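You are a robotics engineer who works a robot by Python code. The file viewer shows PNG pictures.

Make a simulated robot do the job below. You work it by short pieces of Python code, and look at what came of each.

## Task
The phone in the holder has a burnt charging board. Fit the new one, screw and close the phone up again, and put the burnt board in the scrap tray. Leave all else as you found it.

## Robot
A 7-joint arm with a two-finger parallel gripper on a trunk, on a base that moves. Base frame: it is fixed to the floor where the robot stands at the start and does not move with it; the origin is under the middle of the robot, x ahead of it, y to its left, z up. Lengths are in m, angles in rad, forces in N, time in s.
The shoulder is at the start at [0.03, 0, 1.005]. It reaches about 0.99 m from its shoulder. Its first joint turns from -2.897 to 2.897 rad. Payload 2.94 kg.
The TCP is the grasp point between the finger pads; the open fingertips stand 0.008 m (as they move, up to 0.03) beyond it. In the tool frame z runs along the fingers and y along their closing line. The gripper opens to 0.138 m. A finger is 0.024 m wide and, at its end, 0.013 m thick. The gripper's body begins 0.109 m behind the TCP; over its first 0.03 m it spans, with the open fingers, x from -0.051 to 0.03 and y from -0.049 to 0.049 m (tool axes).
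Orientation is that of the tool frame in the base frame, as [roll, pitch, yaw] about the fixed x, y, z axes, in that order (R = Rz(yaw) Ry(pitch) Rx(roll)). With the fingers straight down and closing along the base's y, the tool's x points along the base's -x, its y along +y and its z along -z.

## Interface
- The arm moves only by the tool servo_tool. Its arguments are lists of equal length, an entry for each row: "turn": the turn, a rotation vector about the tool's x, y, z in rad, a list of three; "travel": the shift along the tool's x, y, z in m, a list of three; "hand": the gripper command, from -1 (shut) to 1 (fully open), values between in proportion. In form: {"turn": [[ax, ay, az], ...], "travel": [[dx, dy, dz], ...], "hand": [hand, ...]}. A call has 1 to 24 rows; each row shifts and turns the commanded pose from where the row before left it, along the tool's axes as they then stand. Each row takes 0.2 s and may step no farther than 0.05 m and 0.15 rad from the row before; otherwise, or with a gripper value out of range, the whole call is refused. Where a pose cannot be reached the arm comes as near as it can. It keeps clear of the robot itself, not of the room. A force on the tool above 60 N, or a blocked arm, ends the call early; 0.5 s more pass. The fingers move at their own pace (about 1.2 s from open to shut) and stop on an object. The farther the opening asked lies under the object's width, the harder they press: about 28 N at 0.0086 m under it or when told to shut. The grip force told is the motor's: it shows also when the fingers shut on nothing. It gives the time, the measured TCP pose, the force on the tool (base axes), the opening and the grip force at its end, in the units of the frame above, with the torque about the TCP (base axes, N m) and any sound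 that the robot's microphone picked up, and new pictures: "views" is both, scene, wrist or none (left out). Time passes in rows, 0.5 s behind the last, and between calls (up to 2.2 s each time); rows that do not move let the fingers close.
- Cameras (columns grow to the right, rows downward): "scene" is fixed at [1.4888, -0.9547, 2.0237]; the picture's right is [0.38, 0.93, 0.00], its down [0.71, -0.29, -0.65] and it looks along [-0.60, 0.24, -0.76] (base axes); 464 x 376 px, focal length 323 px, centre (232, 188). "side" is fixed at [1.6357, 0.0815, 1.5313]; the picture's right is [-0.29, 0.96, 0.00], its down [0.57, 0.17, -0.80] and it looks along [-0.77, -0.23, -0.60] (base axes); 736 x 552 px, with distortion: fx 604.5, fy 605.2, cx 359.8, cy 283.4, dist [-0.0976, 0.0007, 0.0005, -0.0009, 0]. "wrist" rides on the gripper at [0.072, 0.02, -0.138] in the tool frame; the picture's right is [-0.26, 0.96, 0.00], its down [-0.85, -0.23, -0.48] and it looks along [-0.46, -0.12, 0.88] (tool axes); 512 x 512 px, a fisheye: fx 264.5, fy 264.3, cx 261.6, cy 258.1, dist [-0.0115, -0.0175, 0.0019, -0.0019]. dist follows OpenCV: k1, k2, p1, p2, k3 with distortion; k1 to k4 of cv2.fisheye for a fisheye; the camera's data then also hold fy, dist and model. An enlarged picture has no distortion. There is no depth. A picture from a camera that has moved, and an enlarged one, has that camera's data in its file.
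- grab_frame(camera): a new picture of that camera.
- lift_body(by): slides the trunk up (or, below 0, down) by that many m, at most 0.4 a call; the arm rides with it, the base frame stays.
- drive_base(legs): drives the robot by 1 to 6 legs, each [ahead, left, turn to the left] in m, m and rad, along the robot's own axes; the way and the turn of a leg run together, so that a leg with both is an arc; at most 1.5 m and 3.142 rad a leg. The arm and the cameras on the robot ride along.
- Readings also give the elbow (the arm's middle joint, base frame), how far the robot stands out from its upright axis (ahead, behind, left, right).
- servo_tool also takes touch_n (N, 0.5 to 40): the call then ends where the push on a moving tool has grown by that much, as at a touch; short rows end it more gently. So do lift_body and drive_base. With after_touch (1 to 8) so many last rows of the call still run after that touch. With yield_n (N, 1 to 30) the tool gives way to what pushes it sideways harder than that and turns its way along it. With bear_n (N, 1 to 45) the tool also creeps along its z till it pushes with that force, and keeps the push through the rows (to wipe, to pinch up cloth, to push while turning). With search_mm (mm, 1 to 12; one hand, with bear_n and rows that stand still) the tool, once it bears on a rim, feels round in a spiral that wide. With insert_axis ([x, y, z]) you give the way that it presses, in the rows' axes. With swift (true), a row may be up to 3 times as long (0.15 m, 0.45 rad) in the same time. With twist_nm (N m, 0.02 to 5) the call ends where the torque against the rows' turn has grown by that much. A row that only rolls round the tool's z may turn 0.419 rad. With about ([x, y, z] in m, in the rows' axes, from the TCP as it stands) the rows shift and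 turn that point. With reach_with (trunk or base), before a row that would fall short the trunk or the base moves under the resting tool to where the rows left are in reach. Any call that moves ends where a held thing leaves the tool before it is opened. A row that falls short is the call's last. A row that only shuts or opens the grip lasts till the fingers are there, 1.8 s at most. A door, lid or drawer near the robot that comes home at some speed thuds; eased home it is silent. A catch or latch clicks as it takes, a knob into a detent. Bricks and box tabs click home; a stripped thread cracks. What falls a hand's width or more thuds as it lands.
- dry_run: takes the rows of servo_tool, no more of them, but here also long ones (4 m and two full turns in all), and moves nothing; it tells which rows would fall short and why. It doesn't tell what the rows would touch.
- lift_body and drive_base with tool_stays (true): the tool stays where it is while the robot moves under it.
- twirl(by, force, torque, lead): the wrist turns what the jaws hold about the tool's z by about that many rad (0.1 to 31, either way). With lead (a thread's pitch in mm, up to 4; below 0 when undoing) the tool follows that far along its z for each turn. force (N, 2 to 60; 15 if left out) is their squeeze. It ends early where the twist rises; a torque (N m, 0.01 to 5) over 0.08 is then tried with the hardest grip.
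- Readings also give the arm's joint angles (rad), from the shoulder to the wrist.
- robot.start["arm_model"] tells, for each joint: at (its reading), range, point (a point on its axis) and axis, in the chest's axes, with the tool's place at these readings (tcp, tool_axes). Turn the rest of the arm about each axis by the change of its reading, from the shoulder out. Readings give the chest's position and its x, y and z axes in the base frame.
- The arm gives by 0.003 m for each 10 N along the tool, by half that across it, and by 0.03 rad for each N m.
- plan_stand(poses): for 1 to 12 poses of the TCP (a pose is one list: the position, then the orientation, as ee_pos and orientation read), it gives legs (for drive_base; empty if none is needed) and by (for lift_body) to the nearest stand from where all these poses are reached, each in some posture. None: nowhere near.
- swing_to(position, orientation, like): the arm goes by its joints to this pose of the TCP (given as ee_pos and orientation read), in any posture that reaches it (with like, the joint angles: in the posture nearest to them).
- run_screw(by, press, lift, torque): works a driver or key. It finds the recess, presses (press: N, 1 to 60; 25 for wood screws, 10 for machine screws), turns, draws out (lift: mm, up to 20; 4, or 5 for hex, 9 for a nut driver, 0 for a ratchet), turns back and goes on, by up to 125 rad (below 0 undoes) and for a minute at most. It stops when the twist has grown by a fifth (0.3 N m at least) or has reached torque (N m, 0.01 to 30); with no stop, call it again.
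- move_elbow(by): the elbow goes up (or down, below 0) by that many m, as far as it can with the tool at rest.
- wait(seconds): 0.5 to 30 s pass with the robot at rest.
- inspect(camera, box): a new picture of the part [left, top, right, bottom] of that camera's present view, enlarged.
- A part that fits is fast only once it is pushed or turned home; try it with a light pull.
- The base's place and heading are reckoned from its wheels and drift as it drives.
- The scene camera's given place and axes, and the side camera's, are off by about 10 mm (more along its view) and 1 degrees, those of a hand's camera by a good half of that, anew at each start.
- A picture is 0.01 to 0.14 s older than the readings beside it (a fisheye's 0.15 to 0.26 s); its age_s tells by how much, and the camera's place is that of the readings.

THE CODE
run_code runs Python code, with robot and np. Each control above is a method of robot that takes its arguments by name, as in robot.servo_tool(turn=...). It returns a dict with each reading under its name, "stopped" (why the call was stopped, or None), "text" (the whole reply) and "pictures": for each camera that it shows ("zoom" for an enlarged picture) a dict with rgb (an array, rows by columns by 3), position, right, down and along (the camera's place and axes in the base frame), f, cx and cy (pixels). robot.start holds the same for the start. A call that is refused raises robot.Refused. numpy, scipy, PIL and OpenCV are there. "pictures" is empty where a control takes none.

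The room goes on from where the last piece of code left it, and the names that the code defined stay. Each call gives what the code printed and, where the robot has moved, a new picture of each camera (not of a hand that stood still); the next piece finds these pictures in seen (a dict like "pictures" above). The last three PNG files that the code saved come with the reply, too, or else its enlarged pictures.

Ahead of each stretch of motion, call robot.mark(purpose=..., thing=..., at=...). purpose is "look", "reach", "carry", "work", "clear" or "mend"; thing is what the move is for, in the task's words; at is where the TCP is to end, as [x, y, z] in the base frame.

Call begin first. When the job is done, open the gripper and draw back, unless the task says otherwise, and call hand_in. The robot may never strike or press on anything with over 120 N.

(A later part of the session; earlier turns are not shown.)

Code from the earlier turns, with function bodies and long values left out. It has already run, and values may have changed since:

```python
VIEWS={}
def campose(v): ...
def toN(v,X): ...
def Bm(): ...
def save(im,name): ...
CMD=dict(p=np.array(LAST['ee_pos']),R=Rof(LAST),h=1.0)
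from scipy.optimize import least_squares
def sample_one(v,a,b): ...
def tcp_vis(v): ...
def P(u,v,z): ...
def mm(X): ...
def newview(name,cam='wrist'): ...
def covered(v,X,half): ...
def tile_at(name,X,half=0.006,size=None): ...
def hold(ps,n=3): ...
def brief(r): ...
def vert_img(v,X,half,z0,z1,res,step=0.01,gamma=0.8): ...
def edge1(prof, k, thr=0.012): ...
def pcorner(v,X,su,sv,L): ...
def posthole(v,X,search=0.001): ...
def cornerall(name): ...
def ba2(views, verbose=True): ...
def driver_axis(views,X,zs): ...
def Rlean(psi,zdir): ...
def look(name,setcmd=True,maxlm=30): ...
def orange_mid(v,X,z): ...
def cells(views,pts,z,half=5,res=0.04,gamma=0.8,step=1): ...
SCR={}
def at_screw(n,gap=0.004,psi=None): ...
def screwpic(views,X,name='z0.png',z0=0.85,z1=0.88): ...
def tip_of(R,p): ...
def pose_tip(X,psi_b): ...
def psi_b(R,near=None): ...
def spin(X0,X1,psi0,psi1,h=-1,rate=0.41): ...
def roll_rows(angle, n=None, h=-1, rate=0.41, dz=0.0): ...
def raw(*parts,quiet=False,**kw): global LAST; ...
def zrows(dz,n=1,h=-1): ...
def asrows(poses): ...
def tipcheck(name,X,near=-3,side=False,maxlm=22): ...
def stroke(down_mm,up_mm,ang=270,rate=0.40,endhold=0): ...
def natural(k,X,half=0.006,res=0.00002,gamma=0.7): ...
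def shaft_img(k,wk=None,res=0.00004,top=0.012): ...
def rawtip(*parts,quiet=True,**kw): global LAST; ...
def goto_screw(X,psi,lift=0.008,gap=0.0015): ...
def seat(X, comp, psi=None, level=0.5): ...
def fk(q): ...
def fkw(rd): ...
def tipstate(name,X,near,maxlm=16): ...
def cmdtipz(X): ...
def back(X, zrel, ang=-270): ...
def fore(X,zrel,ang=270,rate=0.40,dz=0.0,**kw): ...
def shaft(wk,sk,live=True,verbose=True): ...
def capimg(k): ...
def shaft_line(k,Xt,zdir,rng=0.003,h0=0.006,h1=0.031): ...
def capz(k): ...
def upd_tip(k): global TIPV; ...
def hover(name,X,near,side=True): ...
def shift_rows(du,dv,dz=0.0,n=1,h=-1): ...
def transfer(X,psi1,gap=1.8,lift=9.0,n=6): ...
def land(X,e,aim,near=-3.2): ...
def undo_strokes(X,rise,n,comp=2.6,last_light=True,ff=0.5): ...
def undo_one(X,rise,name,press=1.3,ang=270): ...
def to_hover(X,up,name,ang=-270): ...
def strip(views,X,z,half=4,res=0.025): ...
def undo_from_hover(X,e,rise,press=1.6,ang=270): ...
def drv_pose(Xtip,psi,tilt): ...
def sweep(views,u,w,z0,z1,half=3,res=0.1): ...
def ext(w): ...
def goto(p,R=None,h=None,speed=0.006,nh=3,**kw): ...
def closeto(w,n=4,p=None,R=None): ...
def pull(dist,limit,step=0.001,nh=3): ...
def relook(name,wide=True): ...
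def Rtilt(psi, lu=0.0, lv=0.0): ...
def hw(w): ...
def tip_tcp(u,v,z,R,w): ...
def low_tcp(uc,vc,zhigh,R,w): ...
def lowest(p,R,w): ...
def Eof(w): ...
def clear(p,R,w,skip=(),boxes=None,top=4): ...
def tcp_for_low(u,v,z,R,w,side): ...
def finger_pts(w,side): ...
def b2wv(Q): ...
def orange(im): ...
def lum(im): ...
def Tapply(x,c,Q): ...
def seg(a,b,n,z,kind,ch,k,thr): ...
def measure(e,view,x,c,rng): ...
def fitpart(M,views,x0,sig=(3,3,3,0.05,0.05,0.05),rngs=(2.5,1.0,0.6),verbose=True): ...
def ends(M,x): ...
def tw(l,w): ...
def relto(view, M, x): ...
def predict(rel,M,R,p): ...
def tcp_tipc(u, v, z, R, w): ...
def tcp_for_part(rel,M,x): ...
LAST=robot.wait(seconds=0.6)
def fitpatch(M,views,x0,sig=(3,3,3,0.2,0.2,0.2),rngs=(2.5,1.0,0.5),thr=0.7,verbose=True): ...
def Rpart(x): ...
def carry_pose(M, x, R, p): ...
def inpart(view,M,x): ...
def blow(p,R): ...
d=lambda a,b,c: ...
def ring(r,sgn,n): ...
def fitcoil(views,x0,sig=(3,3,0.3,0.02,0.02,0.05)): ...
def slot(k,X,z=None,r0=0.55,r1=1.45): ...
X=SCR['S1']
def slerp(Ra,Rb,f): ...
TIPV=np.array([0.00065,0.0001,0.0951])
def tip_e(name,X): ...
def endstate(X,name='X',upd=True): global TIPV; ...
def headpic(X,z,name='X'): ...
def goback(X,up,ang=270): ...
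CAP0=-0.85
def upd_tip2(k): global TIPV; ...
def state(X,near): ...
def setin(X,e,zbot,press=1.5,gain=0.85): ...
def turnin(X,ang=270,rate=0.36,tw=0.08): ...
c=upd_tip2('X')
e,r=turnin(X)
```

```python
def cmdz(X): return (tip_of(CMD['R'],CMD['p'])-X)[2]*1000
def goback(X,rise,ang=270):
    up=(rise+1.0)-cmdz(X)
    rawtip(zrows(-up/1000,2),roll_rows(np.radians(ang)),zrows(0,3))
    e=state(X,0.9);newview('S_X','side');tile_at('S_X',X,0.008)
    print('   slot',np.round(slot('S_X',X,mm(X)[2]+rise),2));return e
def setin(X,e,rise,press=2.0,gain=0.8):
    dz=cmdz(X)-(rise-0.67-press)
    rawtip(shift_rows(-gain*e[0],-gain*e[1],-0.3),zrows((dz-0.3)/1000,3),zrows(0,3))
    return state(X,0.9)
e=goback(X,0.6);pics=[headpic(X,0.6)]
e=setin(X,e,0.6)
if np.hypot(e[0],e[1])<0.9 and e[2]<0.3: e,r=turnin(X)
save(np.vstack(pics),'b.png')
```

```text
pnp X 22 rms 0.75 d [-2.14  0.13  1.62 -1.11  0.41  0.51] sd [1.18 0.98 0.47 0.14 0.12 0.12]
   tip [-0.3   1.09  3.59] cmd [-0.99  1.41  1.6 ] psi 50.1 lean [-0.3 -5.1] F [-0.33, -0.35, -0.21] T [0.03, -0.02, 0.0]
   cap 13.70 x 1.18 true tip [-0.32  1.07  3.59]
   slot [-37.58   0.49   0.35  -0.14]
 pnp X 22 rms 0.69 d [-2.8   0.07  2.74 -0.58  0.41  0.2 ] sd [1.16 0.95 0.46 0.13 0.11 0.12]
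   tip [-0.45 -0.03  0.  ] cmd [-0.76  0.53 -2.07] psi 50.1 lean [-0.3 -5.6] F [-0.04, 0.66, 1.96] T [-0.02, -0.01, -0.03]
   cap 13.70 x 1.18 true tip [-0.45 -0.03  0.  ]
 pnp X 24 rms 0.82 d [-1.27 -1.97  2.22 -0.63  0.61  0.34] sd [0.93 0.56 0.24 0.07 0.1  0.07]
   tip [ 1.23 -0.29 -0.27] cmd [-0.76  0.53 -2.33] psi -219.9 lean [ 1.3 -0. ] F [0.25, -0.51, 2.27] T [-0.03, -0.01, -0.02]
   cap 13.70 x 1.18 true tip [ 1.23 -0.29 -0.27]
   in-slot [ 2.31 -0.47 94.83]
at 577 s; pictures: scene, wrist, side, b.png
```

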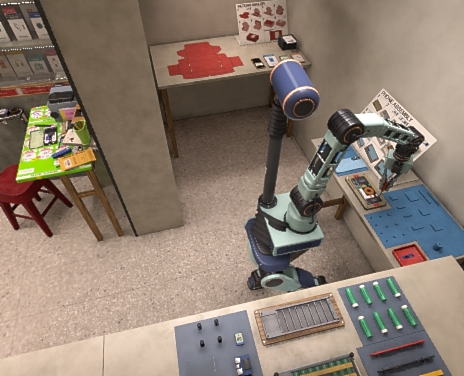

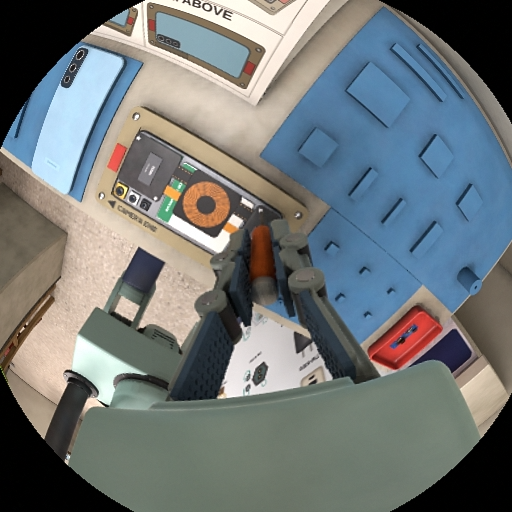

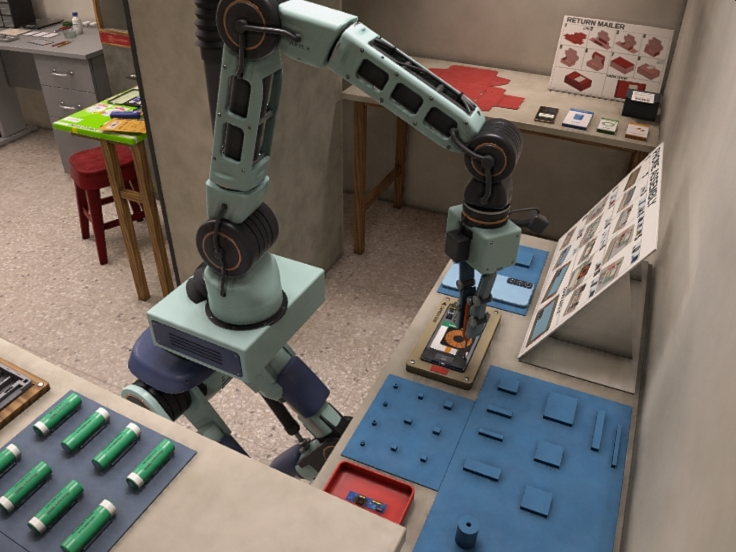

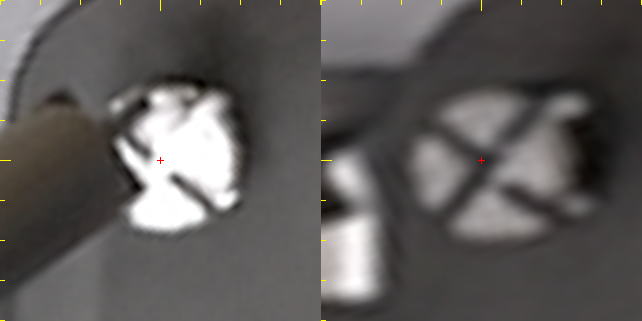

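```python
e=goback(X,0.38,ang=276);pics=[headpic(X,0.38)]
save(np.vstack(pics),'b.png');save(np.hstack([shaft_img('X'),shaft_img('S_X','X')]),'a.png')
```

```text
pnp X 23 rms 0.62 d [-1.46 -2.01  3.91 -0.86  0.81 -0.45] sd [0.96 0.82 0.41 0.11 0.1  0.1 ]
   tip [-0.62 -0.72  3.14] cmd [-0.76  0.53  1.38] psi 56.0 lean [2.7 0.9] F [0.05, 0.18, -0.1] T [-0.03, 0.01, 0.01]
   cap 13.65 x 1.14 true tip [-0.64 -0.75  3.14]
   slot [-37.06   0.58   0.28  -0.19]
X e1 in tool [ 0.254 -0.967 -0.   ] view dir deg -138.5 slope 3.01
S_X e1 in tool [ 0.707 -0.707 -0.   ] view dir deg -169.0 slope 0.9
at 581 s; pictures: scene, wrist, side, b.png, a.png
```

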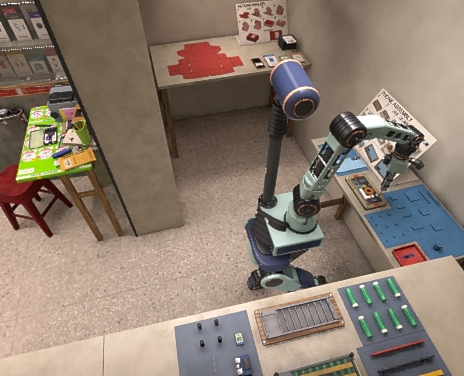

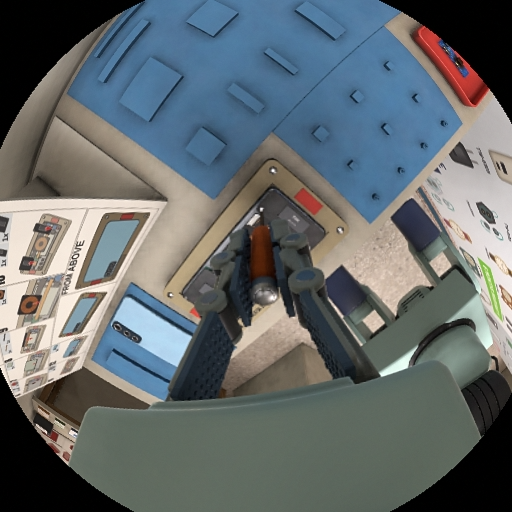

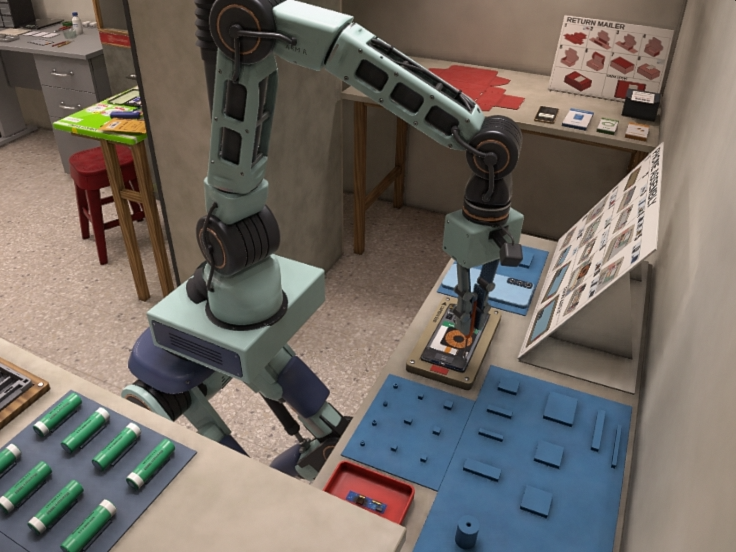

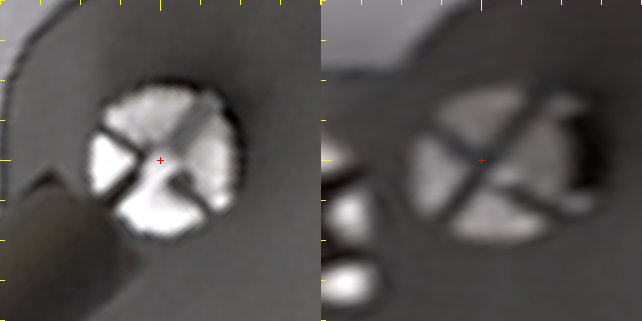

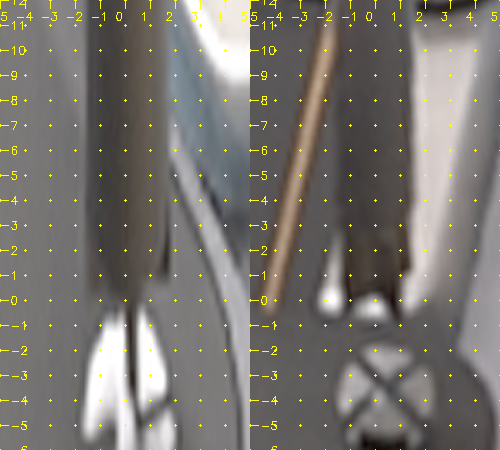

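```python
print(LAST['clock'],np.round(tip_e('X',X),2))
e=tip_e('X',X)-np.array([0.12,-0.03,0])
rawtip(roll_rows(np.radians(2.5),n=1))
e=setin(X,e,0.38,press=2.3)
if np.hypot(e[0],e[1])<0.9 and e[2]<0.2: e,r=turnin(X,rate=0.3)
newview('S_X','side');save(np.hstack([shaft_img('X'),shaft_img('S_X','X')]),'a.png')
```

```text
580.6 [-0.64 -0.75  3.14]
 pnp X 22 rms 0.68 d [-2.25  0.35  1.59 -0.11  0.63 -0.68] sd [1.06 0.85 0.46 0.12 0.1  0.11]
   tip [ 0.7   0.75 -0.18] cmd [-0.17  1.07 -2.59] psi 58.6 lean [ 1.6 -2.1] F [-0.03, -0.08, 0.73] T [-0.03, -0.02, 0.01]
   cap 13.65 x 1.14 true tip [ 0.7   0.75 -0.18]
X e1 in tool [ 0.254 -0.967  0.   ] view dir deg -135.6 slope 2.98
S_X e1 in tool [ 0.741 -0.672 -0.   ] view dir deg -169.1 slope 0.9
at 583 s; pictures: scene, wrist, side, a.png
```

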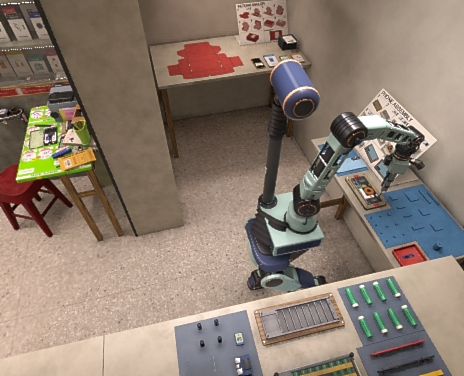

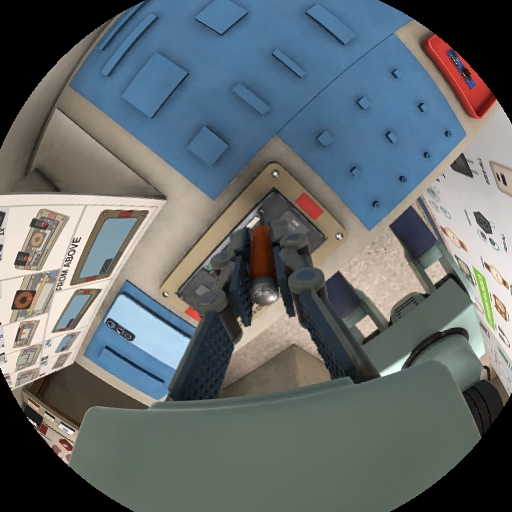

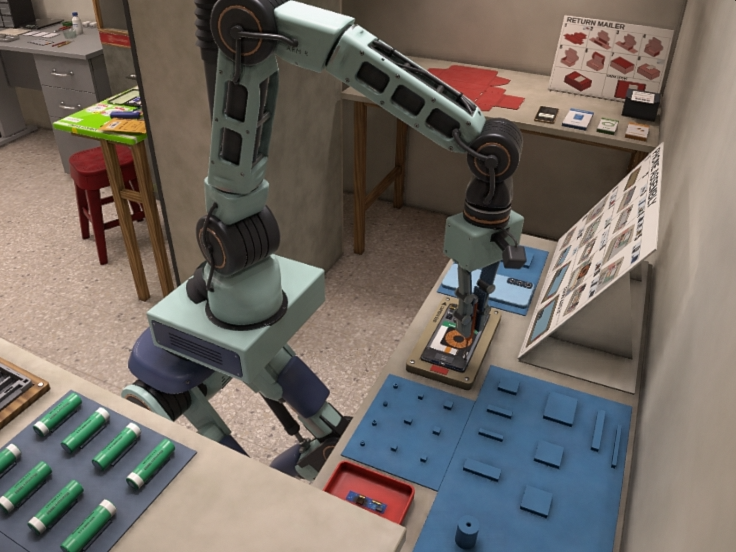

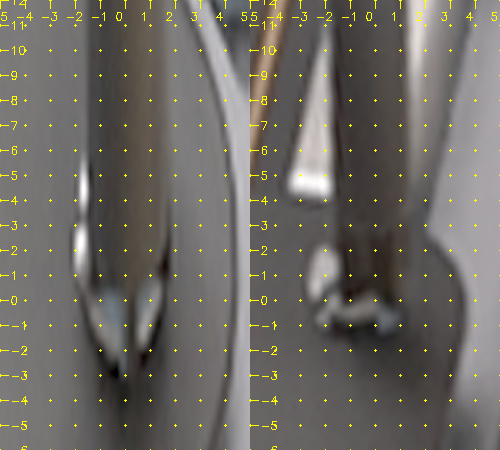

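```python
rawtip(shift_rows(-0.6,-0.75,-0.6,n=3),zrows(0,1),zrows(0.0009,1),zrows(0,3))
e=state(X,0.9)
newview('S_X','side');save(np.hstack([shaft_img('X'),shaft_img('S_X','X')]),'a.png')
```

```text
pnp X 22 rms 0.61 d [-3.32  0.9   2.49 -0.57  0.02 -0.17] sd [1.05 0.86 0.45 0.12 0.1  0.11]
   tip [ 0.66  0.44 -0.17] cmd [-0.77  0.32 -4.09] psi 58.6 lean [2.4 3.9] F [0.38, 1.15, 4.62] T [0.05, -0.04, -0.01]
   cap 13.75 x 1.21 true tip [ 0.7   0.5  -0.17]
X e1 in tool [ 0.254 -0.967  0.   ] view dir deg -136.2 slope 3.03
S_X e1 in tool [ 0.738 -0.675 -0.   ] view dir deg -169.1 slope 0.9
at 584 s; pictures: scene, wrist, side, a.png
```

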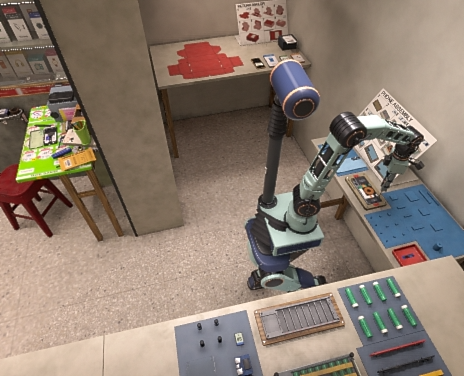

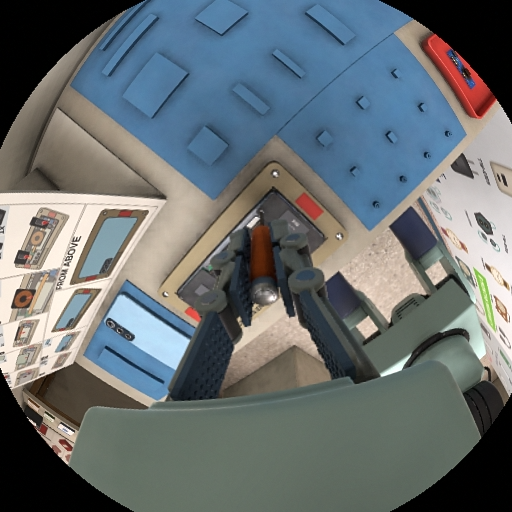

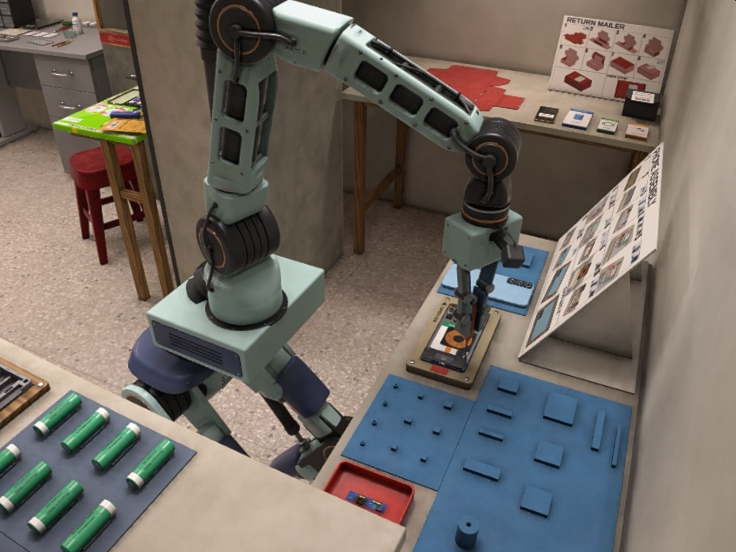

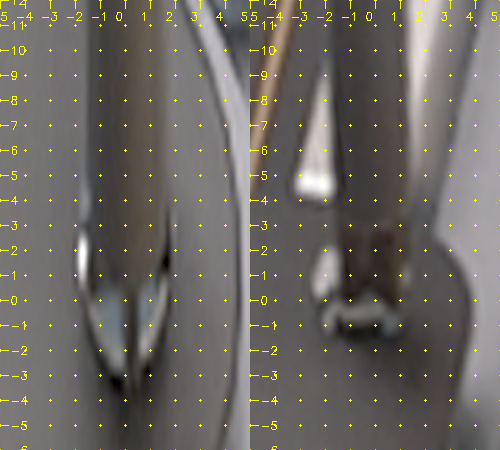

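```python
e,r=turnin(X,rate=0.28)
newview('S_X','side');save(np.hstack([shaft_img('X'),shaft_img('S_X','X')]),'a.png')
```

```text
pnp X 25 rms 0.71 d [-2.   -0.52  1.96 -0.73  0.84 -0.11] sd [0.92 0.51 0.22 0.07 0.1  0.07]
   tip [ 0.5  -0.22 -0.65] cmd [-0.73  0.38 -4.35] psi -211.4 lean [1.9 1.9] F [-0.36, -0.21, 4.18] T [-0.02, 0.03, 0.01]
   cap 15.45 x 2.40 true tip [-0.52  0.4  -0.65]
   in-slot [ 1.76  0.03 94.45]
X e1 in tool [ 0.258 -0.966  0.   ] view dir deg -45.9 slope 3.03
S_X e1 in tool [ 0.674  0.738 -0.   ] view dir deg -169.1 slope 0.9
at 589 s; pictures: scene, wrist, side, a.png
```

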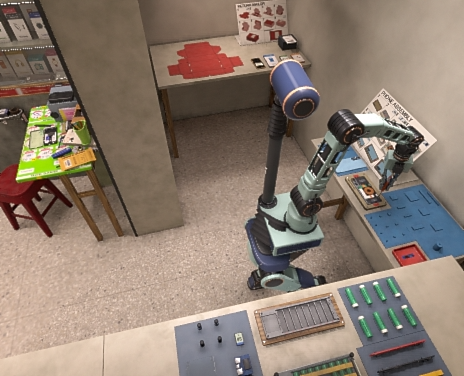

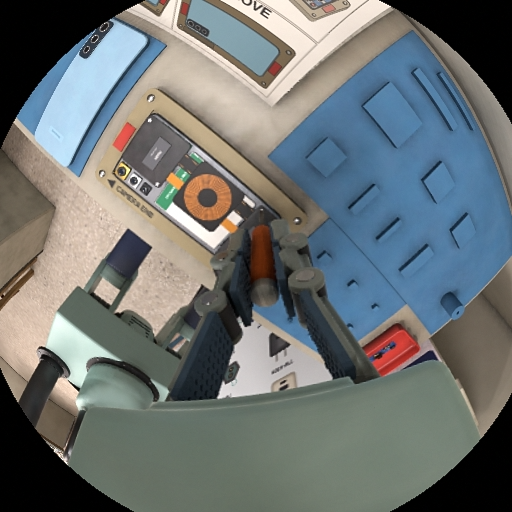

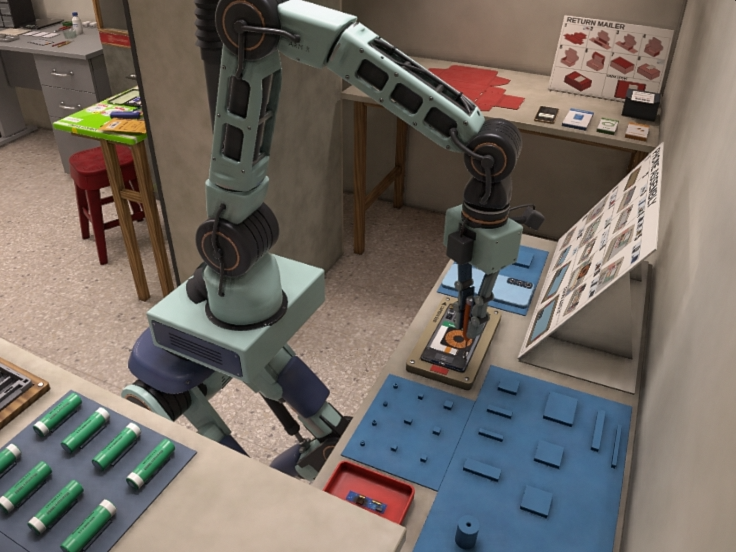

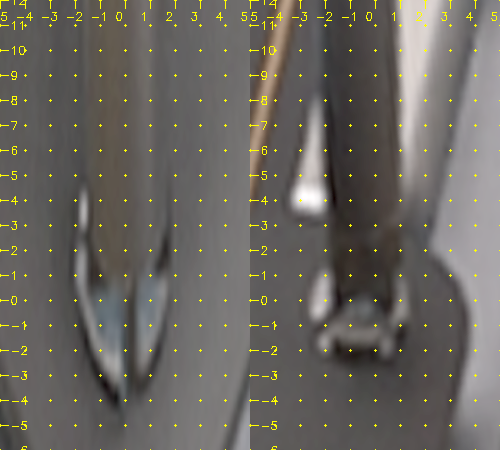

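```python
e=goback(X,0.1,ang=270)
refs={n:[k for k in VIEWS if VIEWS[k]['cam']=='side' and VIEWS[k]['rd']['clock']<38 and covered(VIEWS[k],SCR[n],0.004)] for n in ('S1','S2','M1','M2')}
print(refs)
save(np.hstack([cells([k],[mm(X)[:2]],mm(X)[2],half=4,res=0.025) for k in refs['S1'][:3]+['S_X']]),'b.png')
save(np.hstack([shaft_img('X'),shaft_img('S_X','X')]),'a.png')
```

```text
pnp X 22 rms 0.52 d [-1.56 -0.08  0.7  -0.07  1.04 -0.03] sd [1.04 0.85 0.44 0.12 0.1  0.11]
   tip [-1.08 -0.15  3.24] cmd [-1.74  1.01  1.1 ] psi 58.5 lean [-1.7 -4.8] F [0.08, -0.08, -0.46] T [-0.04, 0.01, 0.01]
   cap 15.45 x 2.40 true tip [-1.08 -0.15  3.24]
   slot [-38.73   0.5    0.29  -0.12]
{'S1': ['S0', 'S_C', 'S_D', 'S_E', 'S_F', 'S_G', 'S_H', 'S_J', 'S_K', 'S_L', 'S_M'], 'S2': ['S0', 'S_C', 'S_D', 'S_E', 'S_F', 'S_G', 'S_H', 'S_J', 'S_K', 'S_L', 'S_M'], 'M1': ['S0', 'S_C', 'S_D', 'S_E', 'S_F', 'S_G', 'S_H', 'S_J', 'S_K', 'S_L', 'S_M'], 'M2': ['S0', 'S_C', 'S_D', 'S_E', 'S_F', 'S_G', 'S_H', 'S_J', 'S_K', 'S_L', 'S_M']}
X e1 in tool [ 0.258 -0.966  0.   ] view dir deg -136.1 slope 2.99
S_X e1 in tool [ 0.74  -0.673 -0.   ] view dir deg -169.0 slope 0.9
at 592 s; pictures: scene, wrist, side, b.png, a.png
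```

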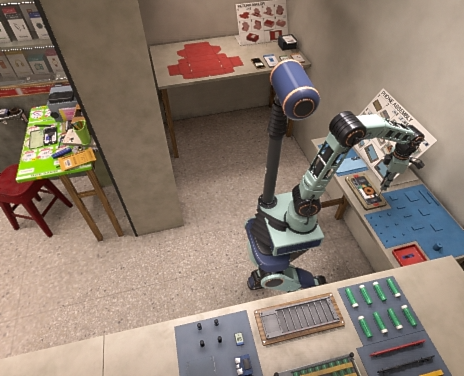

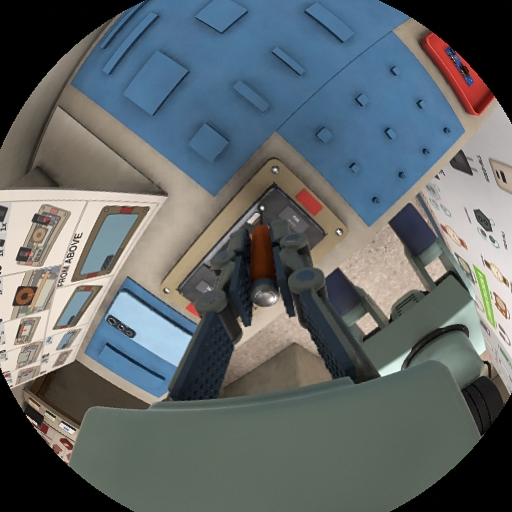

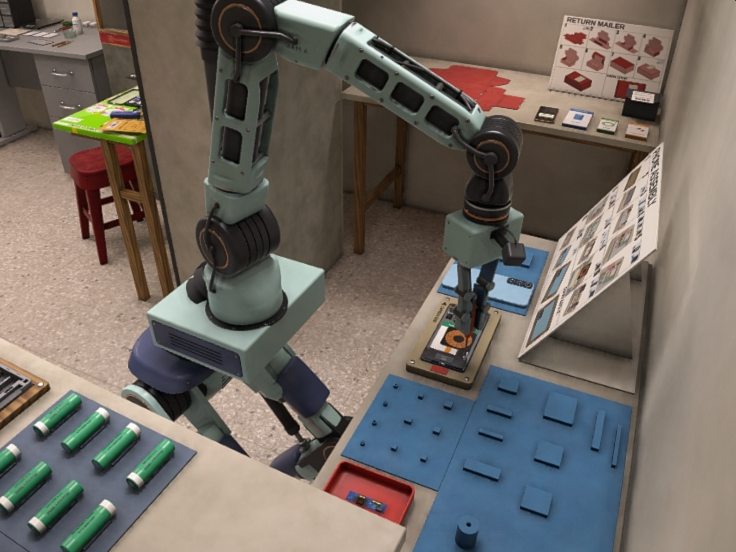

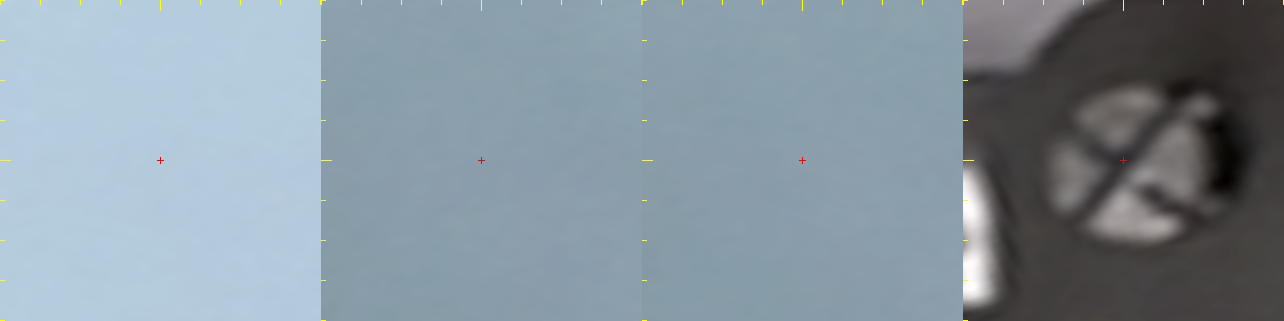

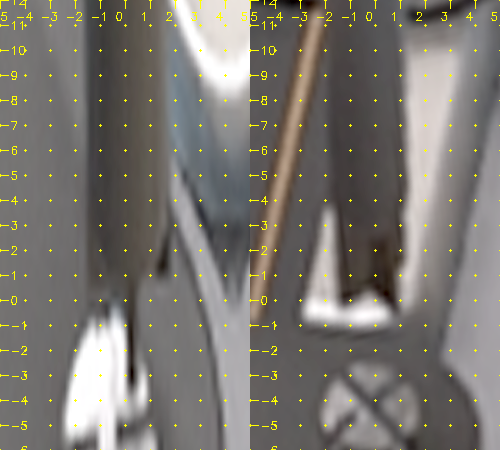

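```python
print({k:VIEWS[k]['rd']['clock'] for k in refs['S1']})
ks=['S_J','S_K','S_L','S_M']
save(np.vstack([np.hstack([cells([k],[mm(SCR[n])[:2]],mm(SCR[n])[2],half=3.2,res=0.025) for k in ks]) for n in ('S1','S2','M1','M2')]),'b.png')
```

```text
{'S0': 9.4, 'S_C': 13.6, 'S_D': 14.2, 'S_E': 15.8, 'S_F': 17.1, 'S_G': 19.7, 'S_H': 23.1, 'S_J': 30.4, 'S_K': 32.1, 'S_L': 34.0, 'S_M': 37.7}
at 592 s; pictures: b.png
```

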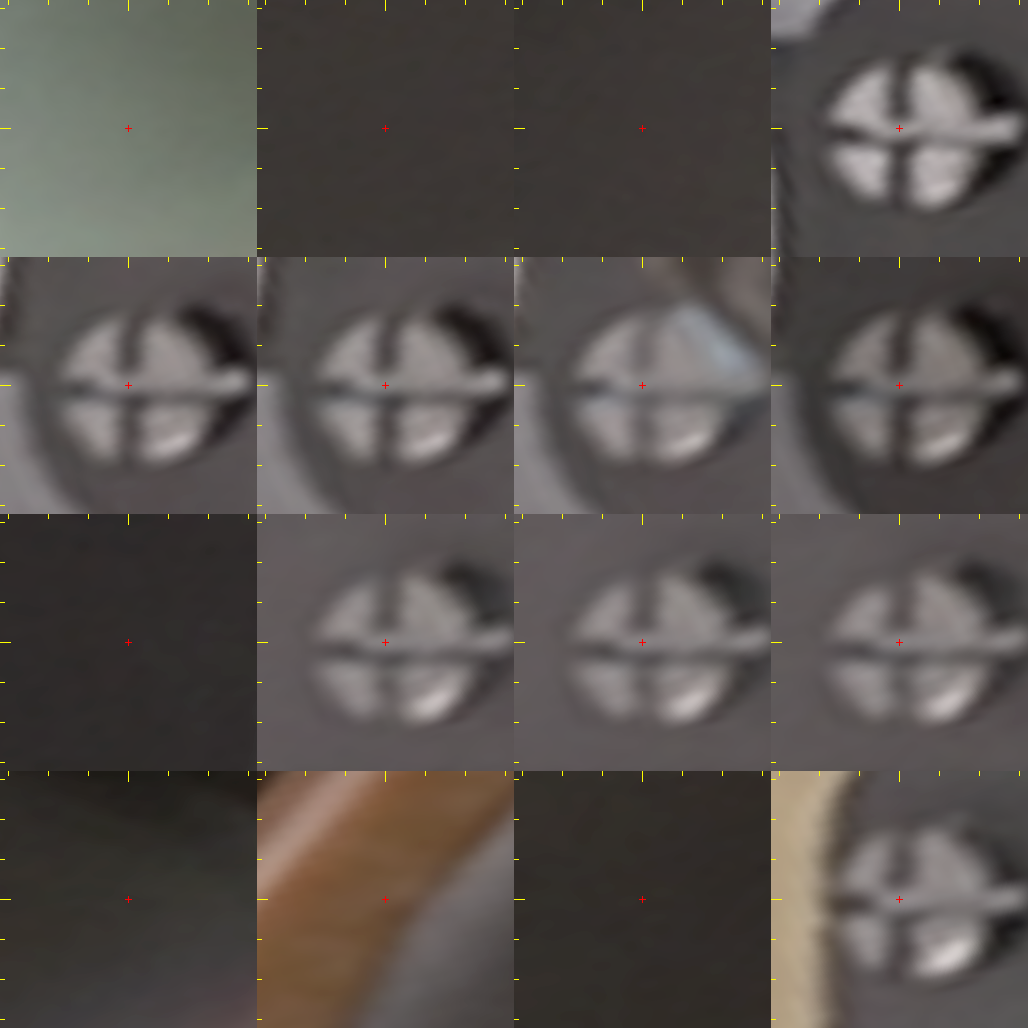

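```python
from scipy.ndimage import gaussian_filter1d as gf1
def headfit(k,X,z=0.0):
    c=np.array([0.15,-0.1])
    for it in range(3):
        pts=[]
        for a in np.radians(np.arange(75,290,4)):
            s=np.arange(1.2,2.55,0.02);e=np.array([np.cos(a),np.sin(a)]);q=c+s[:,None]*e
            n=toN(k,X+(np.c_[q,np.full(len(s),z)]@Bm().T)/1000);pr=sample_one(k,n[...,0],n[...,1]).astype(float).mean(-1)
            g=-gf1(pr,4,order=1);j=g.argmax()
            if 3<j<len(s)-4: pts.append((q[j],g[j],e))
        gm=np.percentile([p[1] for p in pts],75);pts=[p for p in pts if p[1]>0.7*gm]
        Q=np.array([p[0] for p in pts])
        c=least_squares(lambda c:np.linalg.norm(Q-c,axis=1)-1.88,c,loss='soft_l1',f_scale=0.04).x
    return c
HREF={n:headfit('S_M',SCR[n]) for n in ('S1','S2','M1','M2')};print(HREF)
def rise_of(n,k='S_X',guess=0.0):
    X=SCR[n];c=headfit(k,X,guess)-HREF[n];R,p=campose(k);v=(p-X)@Bm();hd=np.hypot(v[0],v[1])
    return guess-(c@v[:2]/hd)*v[2]/hd,c@np.array([-v[1],v[0]])/hd
for n,ks in (('S2',['S_J','S_K','S_L']),('M1',['S_K','S_L']),('S1',['S_X'])):
    print(n,[np.round(rise_of(n,k),2) for k in ks])
for n in ('S2','M1','M2'):
    tile_at('S_X',SCR[n],0.008);print(n,np.round(rise_of(n,'S_X',1.0),2))
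save(np.hstack([cells(['S_X'],[mm(SCR[n])[:2]],mm(SCR[n])[2]+z,half=3.2,res=0.025) for n,z in (('S1',0),('S2',1),('M1',1),('M2',1))]),'b.png')
```

```text
Traceback (most recent call last):
  File "code243", line 16, in <module>
    HREF={n:headfit('S_M',SCR[n]) for n in ('S1','S2','M1','M2')};print(HREF)
            ~~~~~~~^^^^^^^^^^^^^^
  File "code243", line 12, in headfit
    gm=np.percentile([p[1] for p in pts],75);pts=[p for p in pts if p[1]>0.7*gm]
IndexError: index -1 is out of bounds for axis 0 with size 0
at 592 s; pictures: none, as the robot has not moved
```

```python
def headfit(k,X,z=0.0):
    c=np.array([0.15,-0.1])
    for it in range(3):
        pts=[]
        for a in np.radians(np.arange(75,290,4)):
            s=np.arange(1.2,2.55,0.02);e=np.array([np.cos(a),np.sin(a)]);q=c+s[:,None]*e
            n=toN(k,(X+(np.c_[q,np.full(len(s),z)]@Bm().T)/1000)[None]);pr=sample_one(k,n[...,0],n[...,1]).astype(float).mean(-1).ravel()
            g=-gf1(pr,4,order=1);j=g.argmax()
            if 3<j<len(s)-4: pts.append((q[j],g[j],e))
        gm=np.percentile([p[1] for p in pts],75);pts=[p for p in pts if p[1]>0.7*gm]
        Q=np.array([p[0] for p in pts])
        c=least_squares(lambda c:np.linalg.norm(Q-c,axis=1)-1.88,c,loss='soft_l1',f_scale=0.04).x
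    return c
HREF={n:headfit('S_M',SCR[n]) for n in ('S1','S2','M1','M2')};print(HREF)
def rise_of(n,k='S_X',guess=0.0):
    X=SCR[n];c=headfit(k,X,guess)-HREF[n];R,p=campose(k);v=(p-X)@Bm();hd=np.hypot(v[0],v[1])
    return guess-(c@v[:2]/hd)*v[2]/hd,c@np.array([-v[1],v[0]])/hd
for n,ks in (('S2',['S_J','S_K','S_L']),('M1',['S_K','S_L']),('S1',['S_X'])):
    print(n,[np.round(rise_of(n,k),2) for k in ks])
for n in ('S2','M1','M2'):
    tile_at('S_X',SCR[n],0.008)
    try: print(n,np.round(rise_of(n,'S_X',1.0),2))
    except Exception as ex: print(n,ex)
save(np.hstack([cells(['S_X'],[mm(SCR[n])[:2]],mm(SCR[n])[2]+z,half=3.2,res=0.025) for n,z in (('S1',0),('S2',1),('M1',1),('M2',1))]),'b.png')
```

```text
{'S1': array([ 0.2456, -0.1616]), 'S2': array([ 0.2692, -0.0758]), 'M1': array([ 0.2783, -0.2052]), 'M2': array([ 0.368 , -0.0765])}
S2 [array([-0.01, -0.02]), array([-0.03, -0.03]), array([-0.01, -0.02])]
M1 [array([-0.  ,  0.02]), array([-0.  ,  0.01])]
S1 [array([0.06, 0.07])]
S2 [ 0.98 -0.03]
M1 [1.47 0.5 ]
M2 [ 1.   -0.06]
at 592 s; pictures: b.png
```

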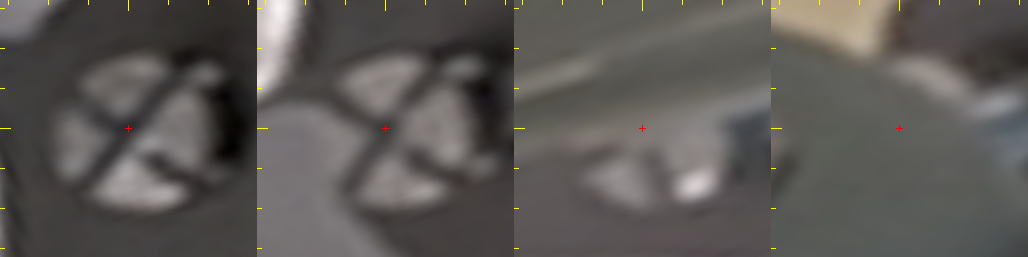

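```python
SCR0=dict(SCR)
XT={'S1':P(58.37,30.92,858.43),'S2':P(58.33,-30.82,858.45),'M1':P(-32.85,-12.92,858.34),'M2':P(-76.25,30.45,858.18)}
X=XT['S1'];CAP0=-1.0
e=setin(X,np.array([-1.4,-0.3,3.2]),0.06,press=3.0,gain=0.65)
newview('S_X','side');save(np.hstack([shaft_img('X'),shaft_img('S_X','X')]),'a.png')
if np.hypot(e[0],e[1])<0.9:
    e,r=turnin(X,ang=170,rate=0.15,tw=0.05)
    newview('S_X','side');save(np.hstack([shaft_img('X'),shaft_img('S_X','X')]),'b.png')
```

```text
pnp X 23 rms 0.53 d [-2.71 -0.11  2.47 -0.86  0.42  0.89] sd [0.96 0.81 0.39 0.11 0.09 0.1 ]
   tip [-0.24  0.36 -0.44] cmd [-0.97  1.3  -3.61] psi 58.5 lean [-1.7 -4. ] F [-0.24, -0.28, 2.46] T [-0.01, -0.01, 0.02]
   cap 15.45 x 2.25 true tip [-0.32  0.23 -0.44]
X e1 in tool [ 0.257 -0.966  0.   ] view dir deg -136.1 slope 2.99
S_X e1 in tool [ 0.74  -0.673  0.   ] view dir deg -169.0 slope 0.9
 pnp X 23 rms 0.48 d [ 0.21 -1.88  3.09 -0.78  0.77 -0.29] sd [0.72 0.61 0.3  0.06 0.09 0.07]
   tip [-1.08  1.15 -0.6 ] cmd [-1.05  1.18 -3.78] psi -111.6 lean [1.2 2.4] F [0.01, 0.15, 4.75] T [0.01, -0.02, 0.02]
   cap 15.45 x 2.25 true tip [-1.08  1.15 -0.6 ]
   in-slot [ 2.93 -1.33 94.5 ]
X e1 in tool [ 0.257 -0.966 -0.   ] view dir deg 53.6 slope 3.0
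S_X e1 in tool [-0.843  0.538 -0.   ] view dir deg -169.1 slope 0.9
at 598 s; pictures: scene, wrist, side, a.png, b.png
```

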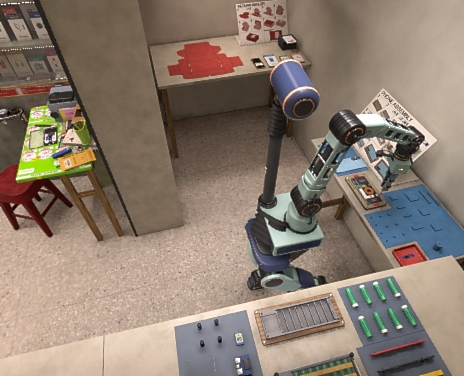

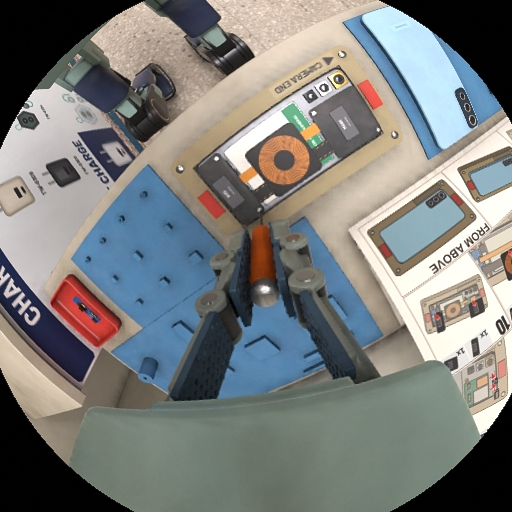

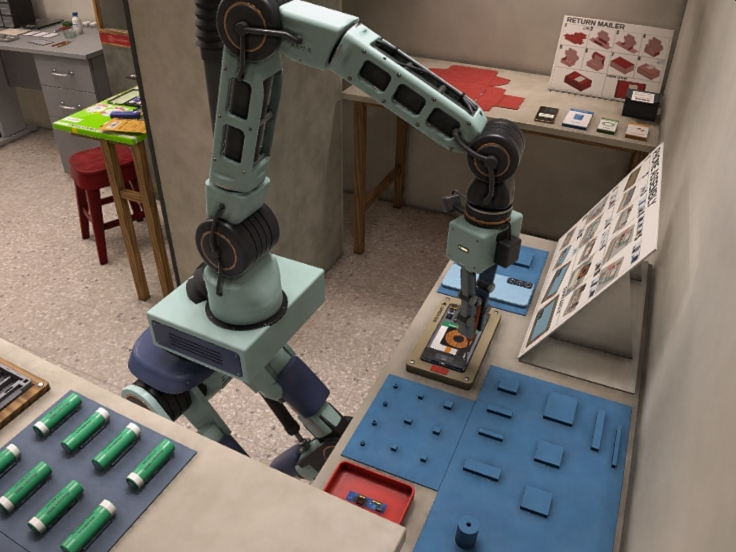

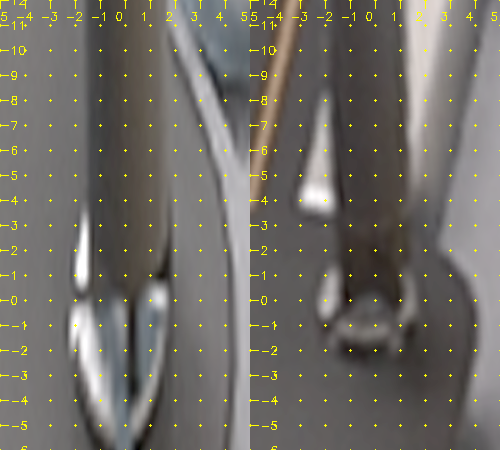

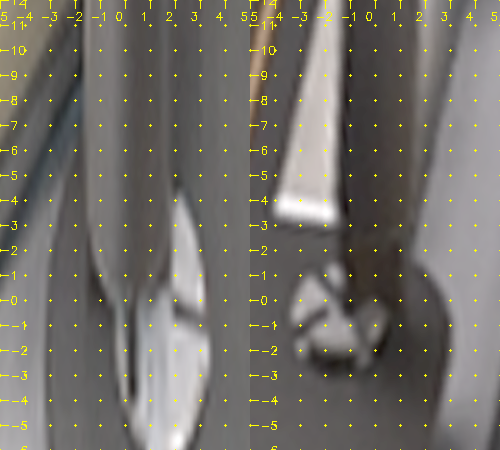

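```python
for k in ('X','S_X'): tile_at(k,X,0.008)
print(rise_of('S1'),slot('S_X',X),slot('X',X))
save(np.hstack([cells([k],[mm(SCR['S1'])[:2]],mm(X)[2],half=4,res=0.02) for k in ('X','S_X','S_M')]),'b.png')
print(LAST['text'][-600:])
```

```text
(np.float64(-0.06681424225973795), np.float64(0.05000031284448573)) (np.float32(-38.783535), np.float32(0.2429233), np.float64(0.6099692477165282), np.float64(-0.4670399779685132)) (np.float32(-40.746155), np.float32(0.2164079), np.float64(-0.2459039395574744), np.float64(-0.6081791689152725))
e_pos: [0.8995, 0.0394, 0.9534]
orientation: [3.14, 0.003, -2.1]
wrist_force: [0.0, -0.2, 4.7]
mean force: [0.01, 0.15, 4.75]
torque: [0.01, -0.02, 0.02]
width: 0.0161
finger_force: 28.0
joint angles: [0.003, 0.127, 0.113, 1.932, -0.016, 1.082, 0.45]
elbow: [0.8754, -0.287, 1.3582]
joints allow a turn about the tool's z of: [2.618, -3.491]
trunk travel left (down, up): [-0.226, 0.228]
robot x, y, heading: [0.8568, -0.3934, 1.373]
stands out: [0.486, 0.283, 0.283, 0.283]
chest position: [0.8557, -0.3922, 1.0048]
chest axes: [[0.1934, 0.9811, 0.0003], [-0.9811, 0.1934, 0.0], [0.0, -0.0003, 1.0]]
at 598 s; pictures: b.png
```

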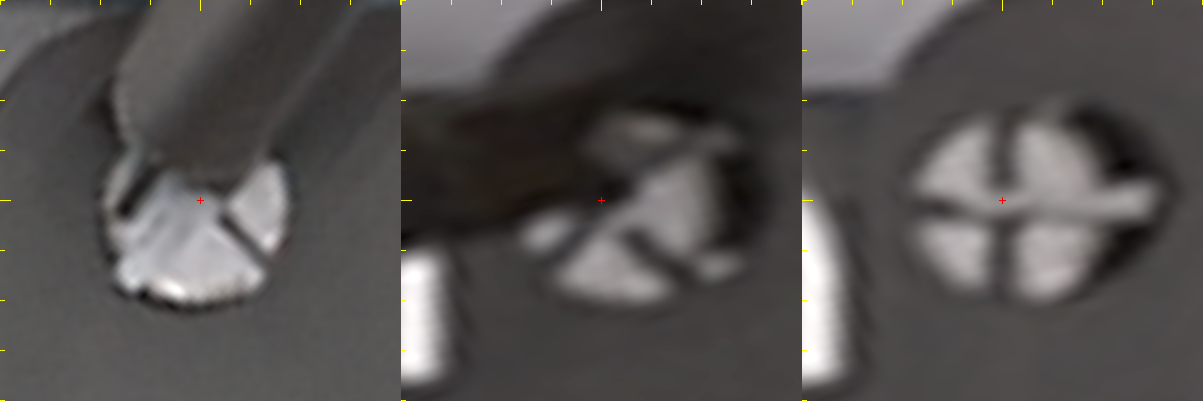

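```python
for k in ('S_IS9','S_D4'):
    try: print(k,np.round(rise_of('S1',k,1.0),2))
    except Exception as ex: print(k,ex)
rawtip(shift_rows(1.15,-1.2,1.2,n=2))
e,r=turnin(X,ang=120,rate=0.12,tw=0.05)
newview('S_X','side');save(np.hstack([shaft_img('X'),shaft_img('S_X','X')]),'b.png')
```

```text
S_IS9 [ 1.09 -0.01]
S_D4 [1.08 0.02]
 pnp X 23 rms 0.58 d [-0.79 -1.05  1.62 -0.79 -0.62  0.1 ] sd [0.87 0.59 0.24 0.08 0.1  0.07]
   tip [ 1.23 -0.45 -0.59] cmd [ 0.1  -0.02 -2.69] psi -231.3 lean [-0.8 -1.7] F [-0.19, -0.49, 0.08] T [-0.03, -0.02, 0.0]
   cap 15.45 x 2.25 true tip [ 1.23 -0.45 -0.59]
   in-slot [ 3.38 -0.58 94.51]
X e1 in tool [ 0.257 -0.966  0.   ] view dir deg -66.4 slope 3.01
S_X e1 in tool [0.885 0.466 0.   ] view dir deg -169.0 slope 0.91
at 603 s; pictures: scene, wrist, side, b.png
```

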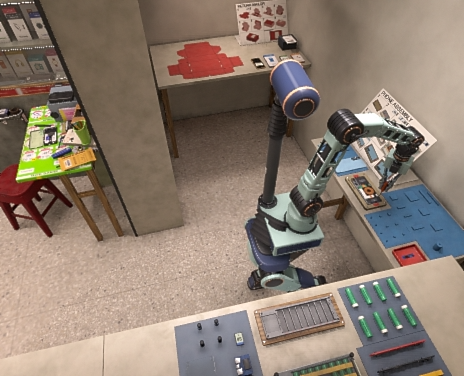

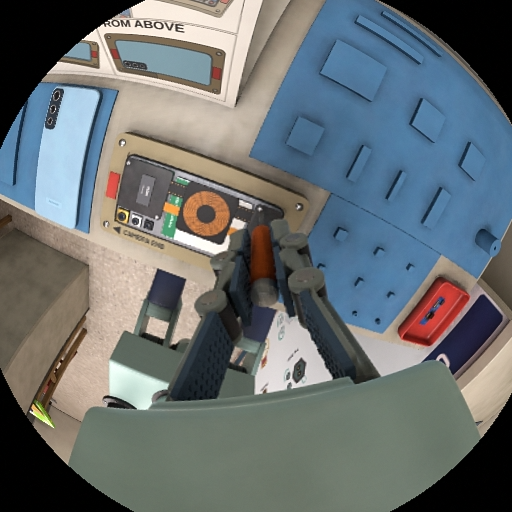

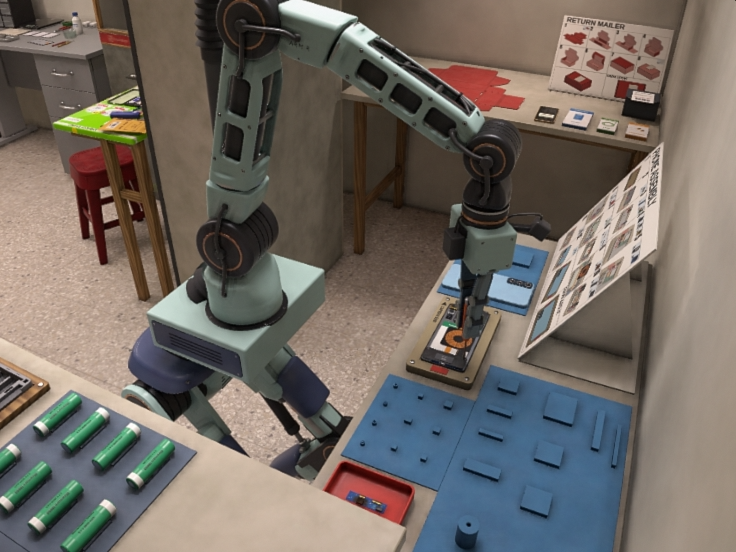

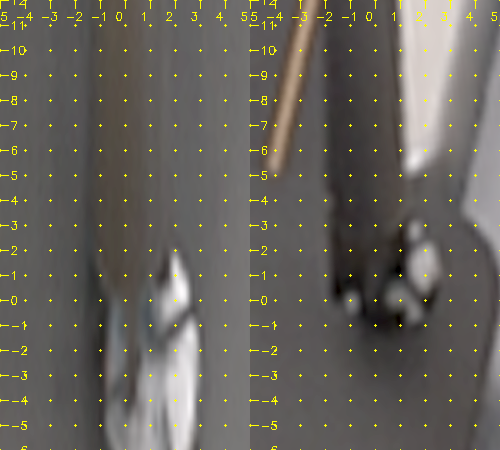

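```python
e=goback(X,0.0,ang=288)
tile_at('X',X,0.008)
print(np.round(rise_of('S1'),3),np.round(slot('X',X),2))
save(np.hstack([cells([k],[mm(SCR['S1'])[:2]],mm(X)[2],half=4,res=0.02) for k in ('X','S_X','S_M')]),'b.png')
```

```text
pnp X 21 rms 0.59 d [-1.58  2.66  2.92 -0.25  0.92 -0.45] sd [1.14 0.97 0.46 0.13 0.11 0.12]
   tip [ 1.16 -1.53  2.88] cmd [ 0.1  -0.02  1.  ] psi 56.6 lean [-3.6 -4.2] F [-0.3, 0.37, -0.63] T [0.01, 0.0, -0.01]
   cap 15.45 x 2.25 true tip [ 1.16 -1.53  2.88]
   slot [44.06  0.56  0.17 -0.04]
[0.011 0.019] [44.96  0.68 -0.06  0.23]
at 607 s; pictures: scene, wrist, side, b.png
```

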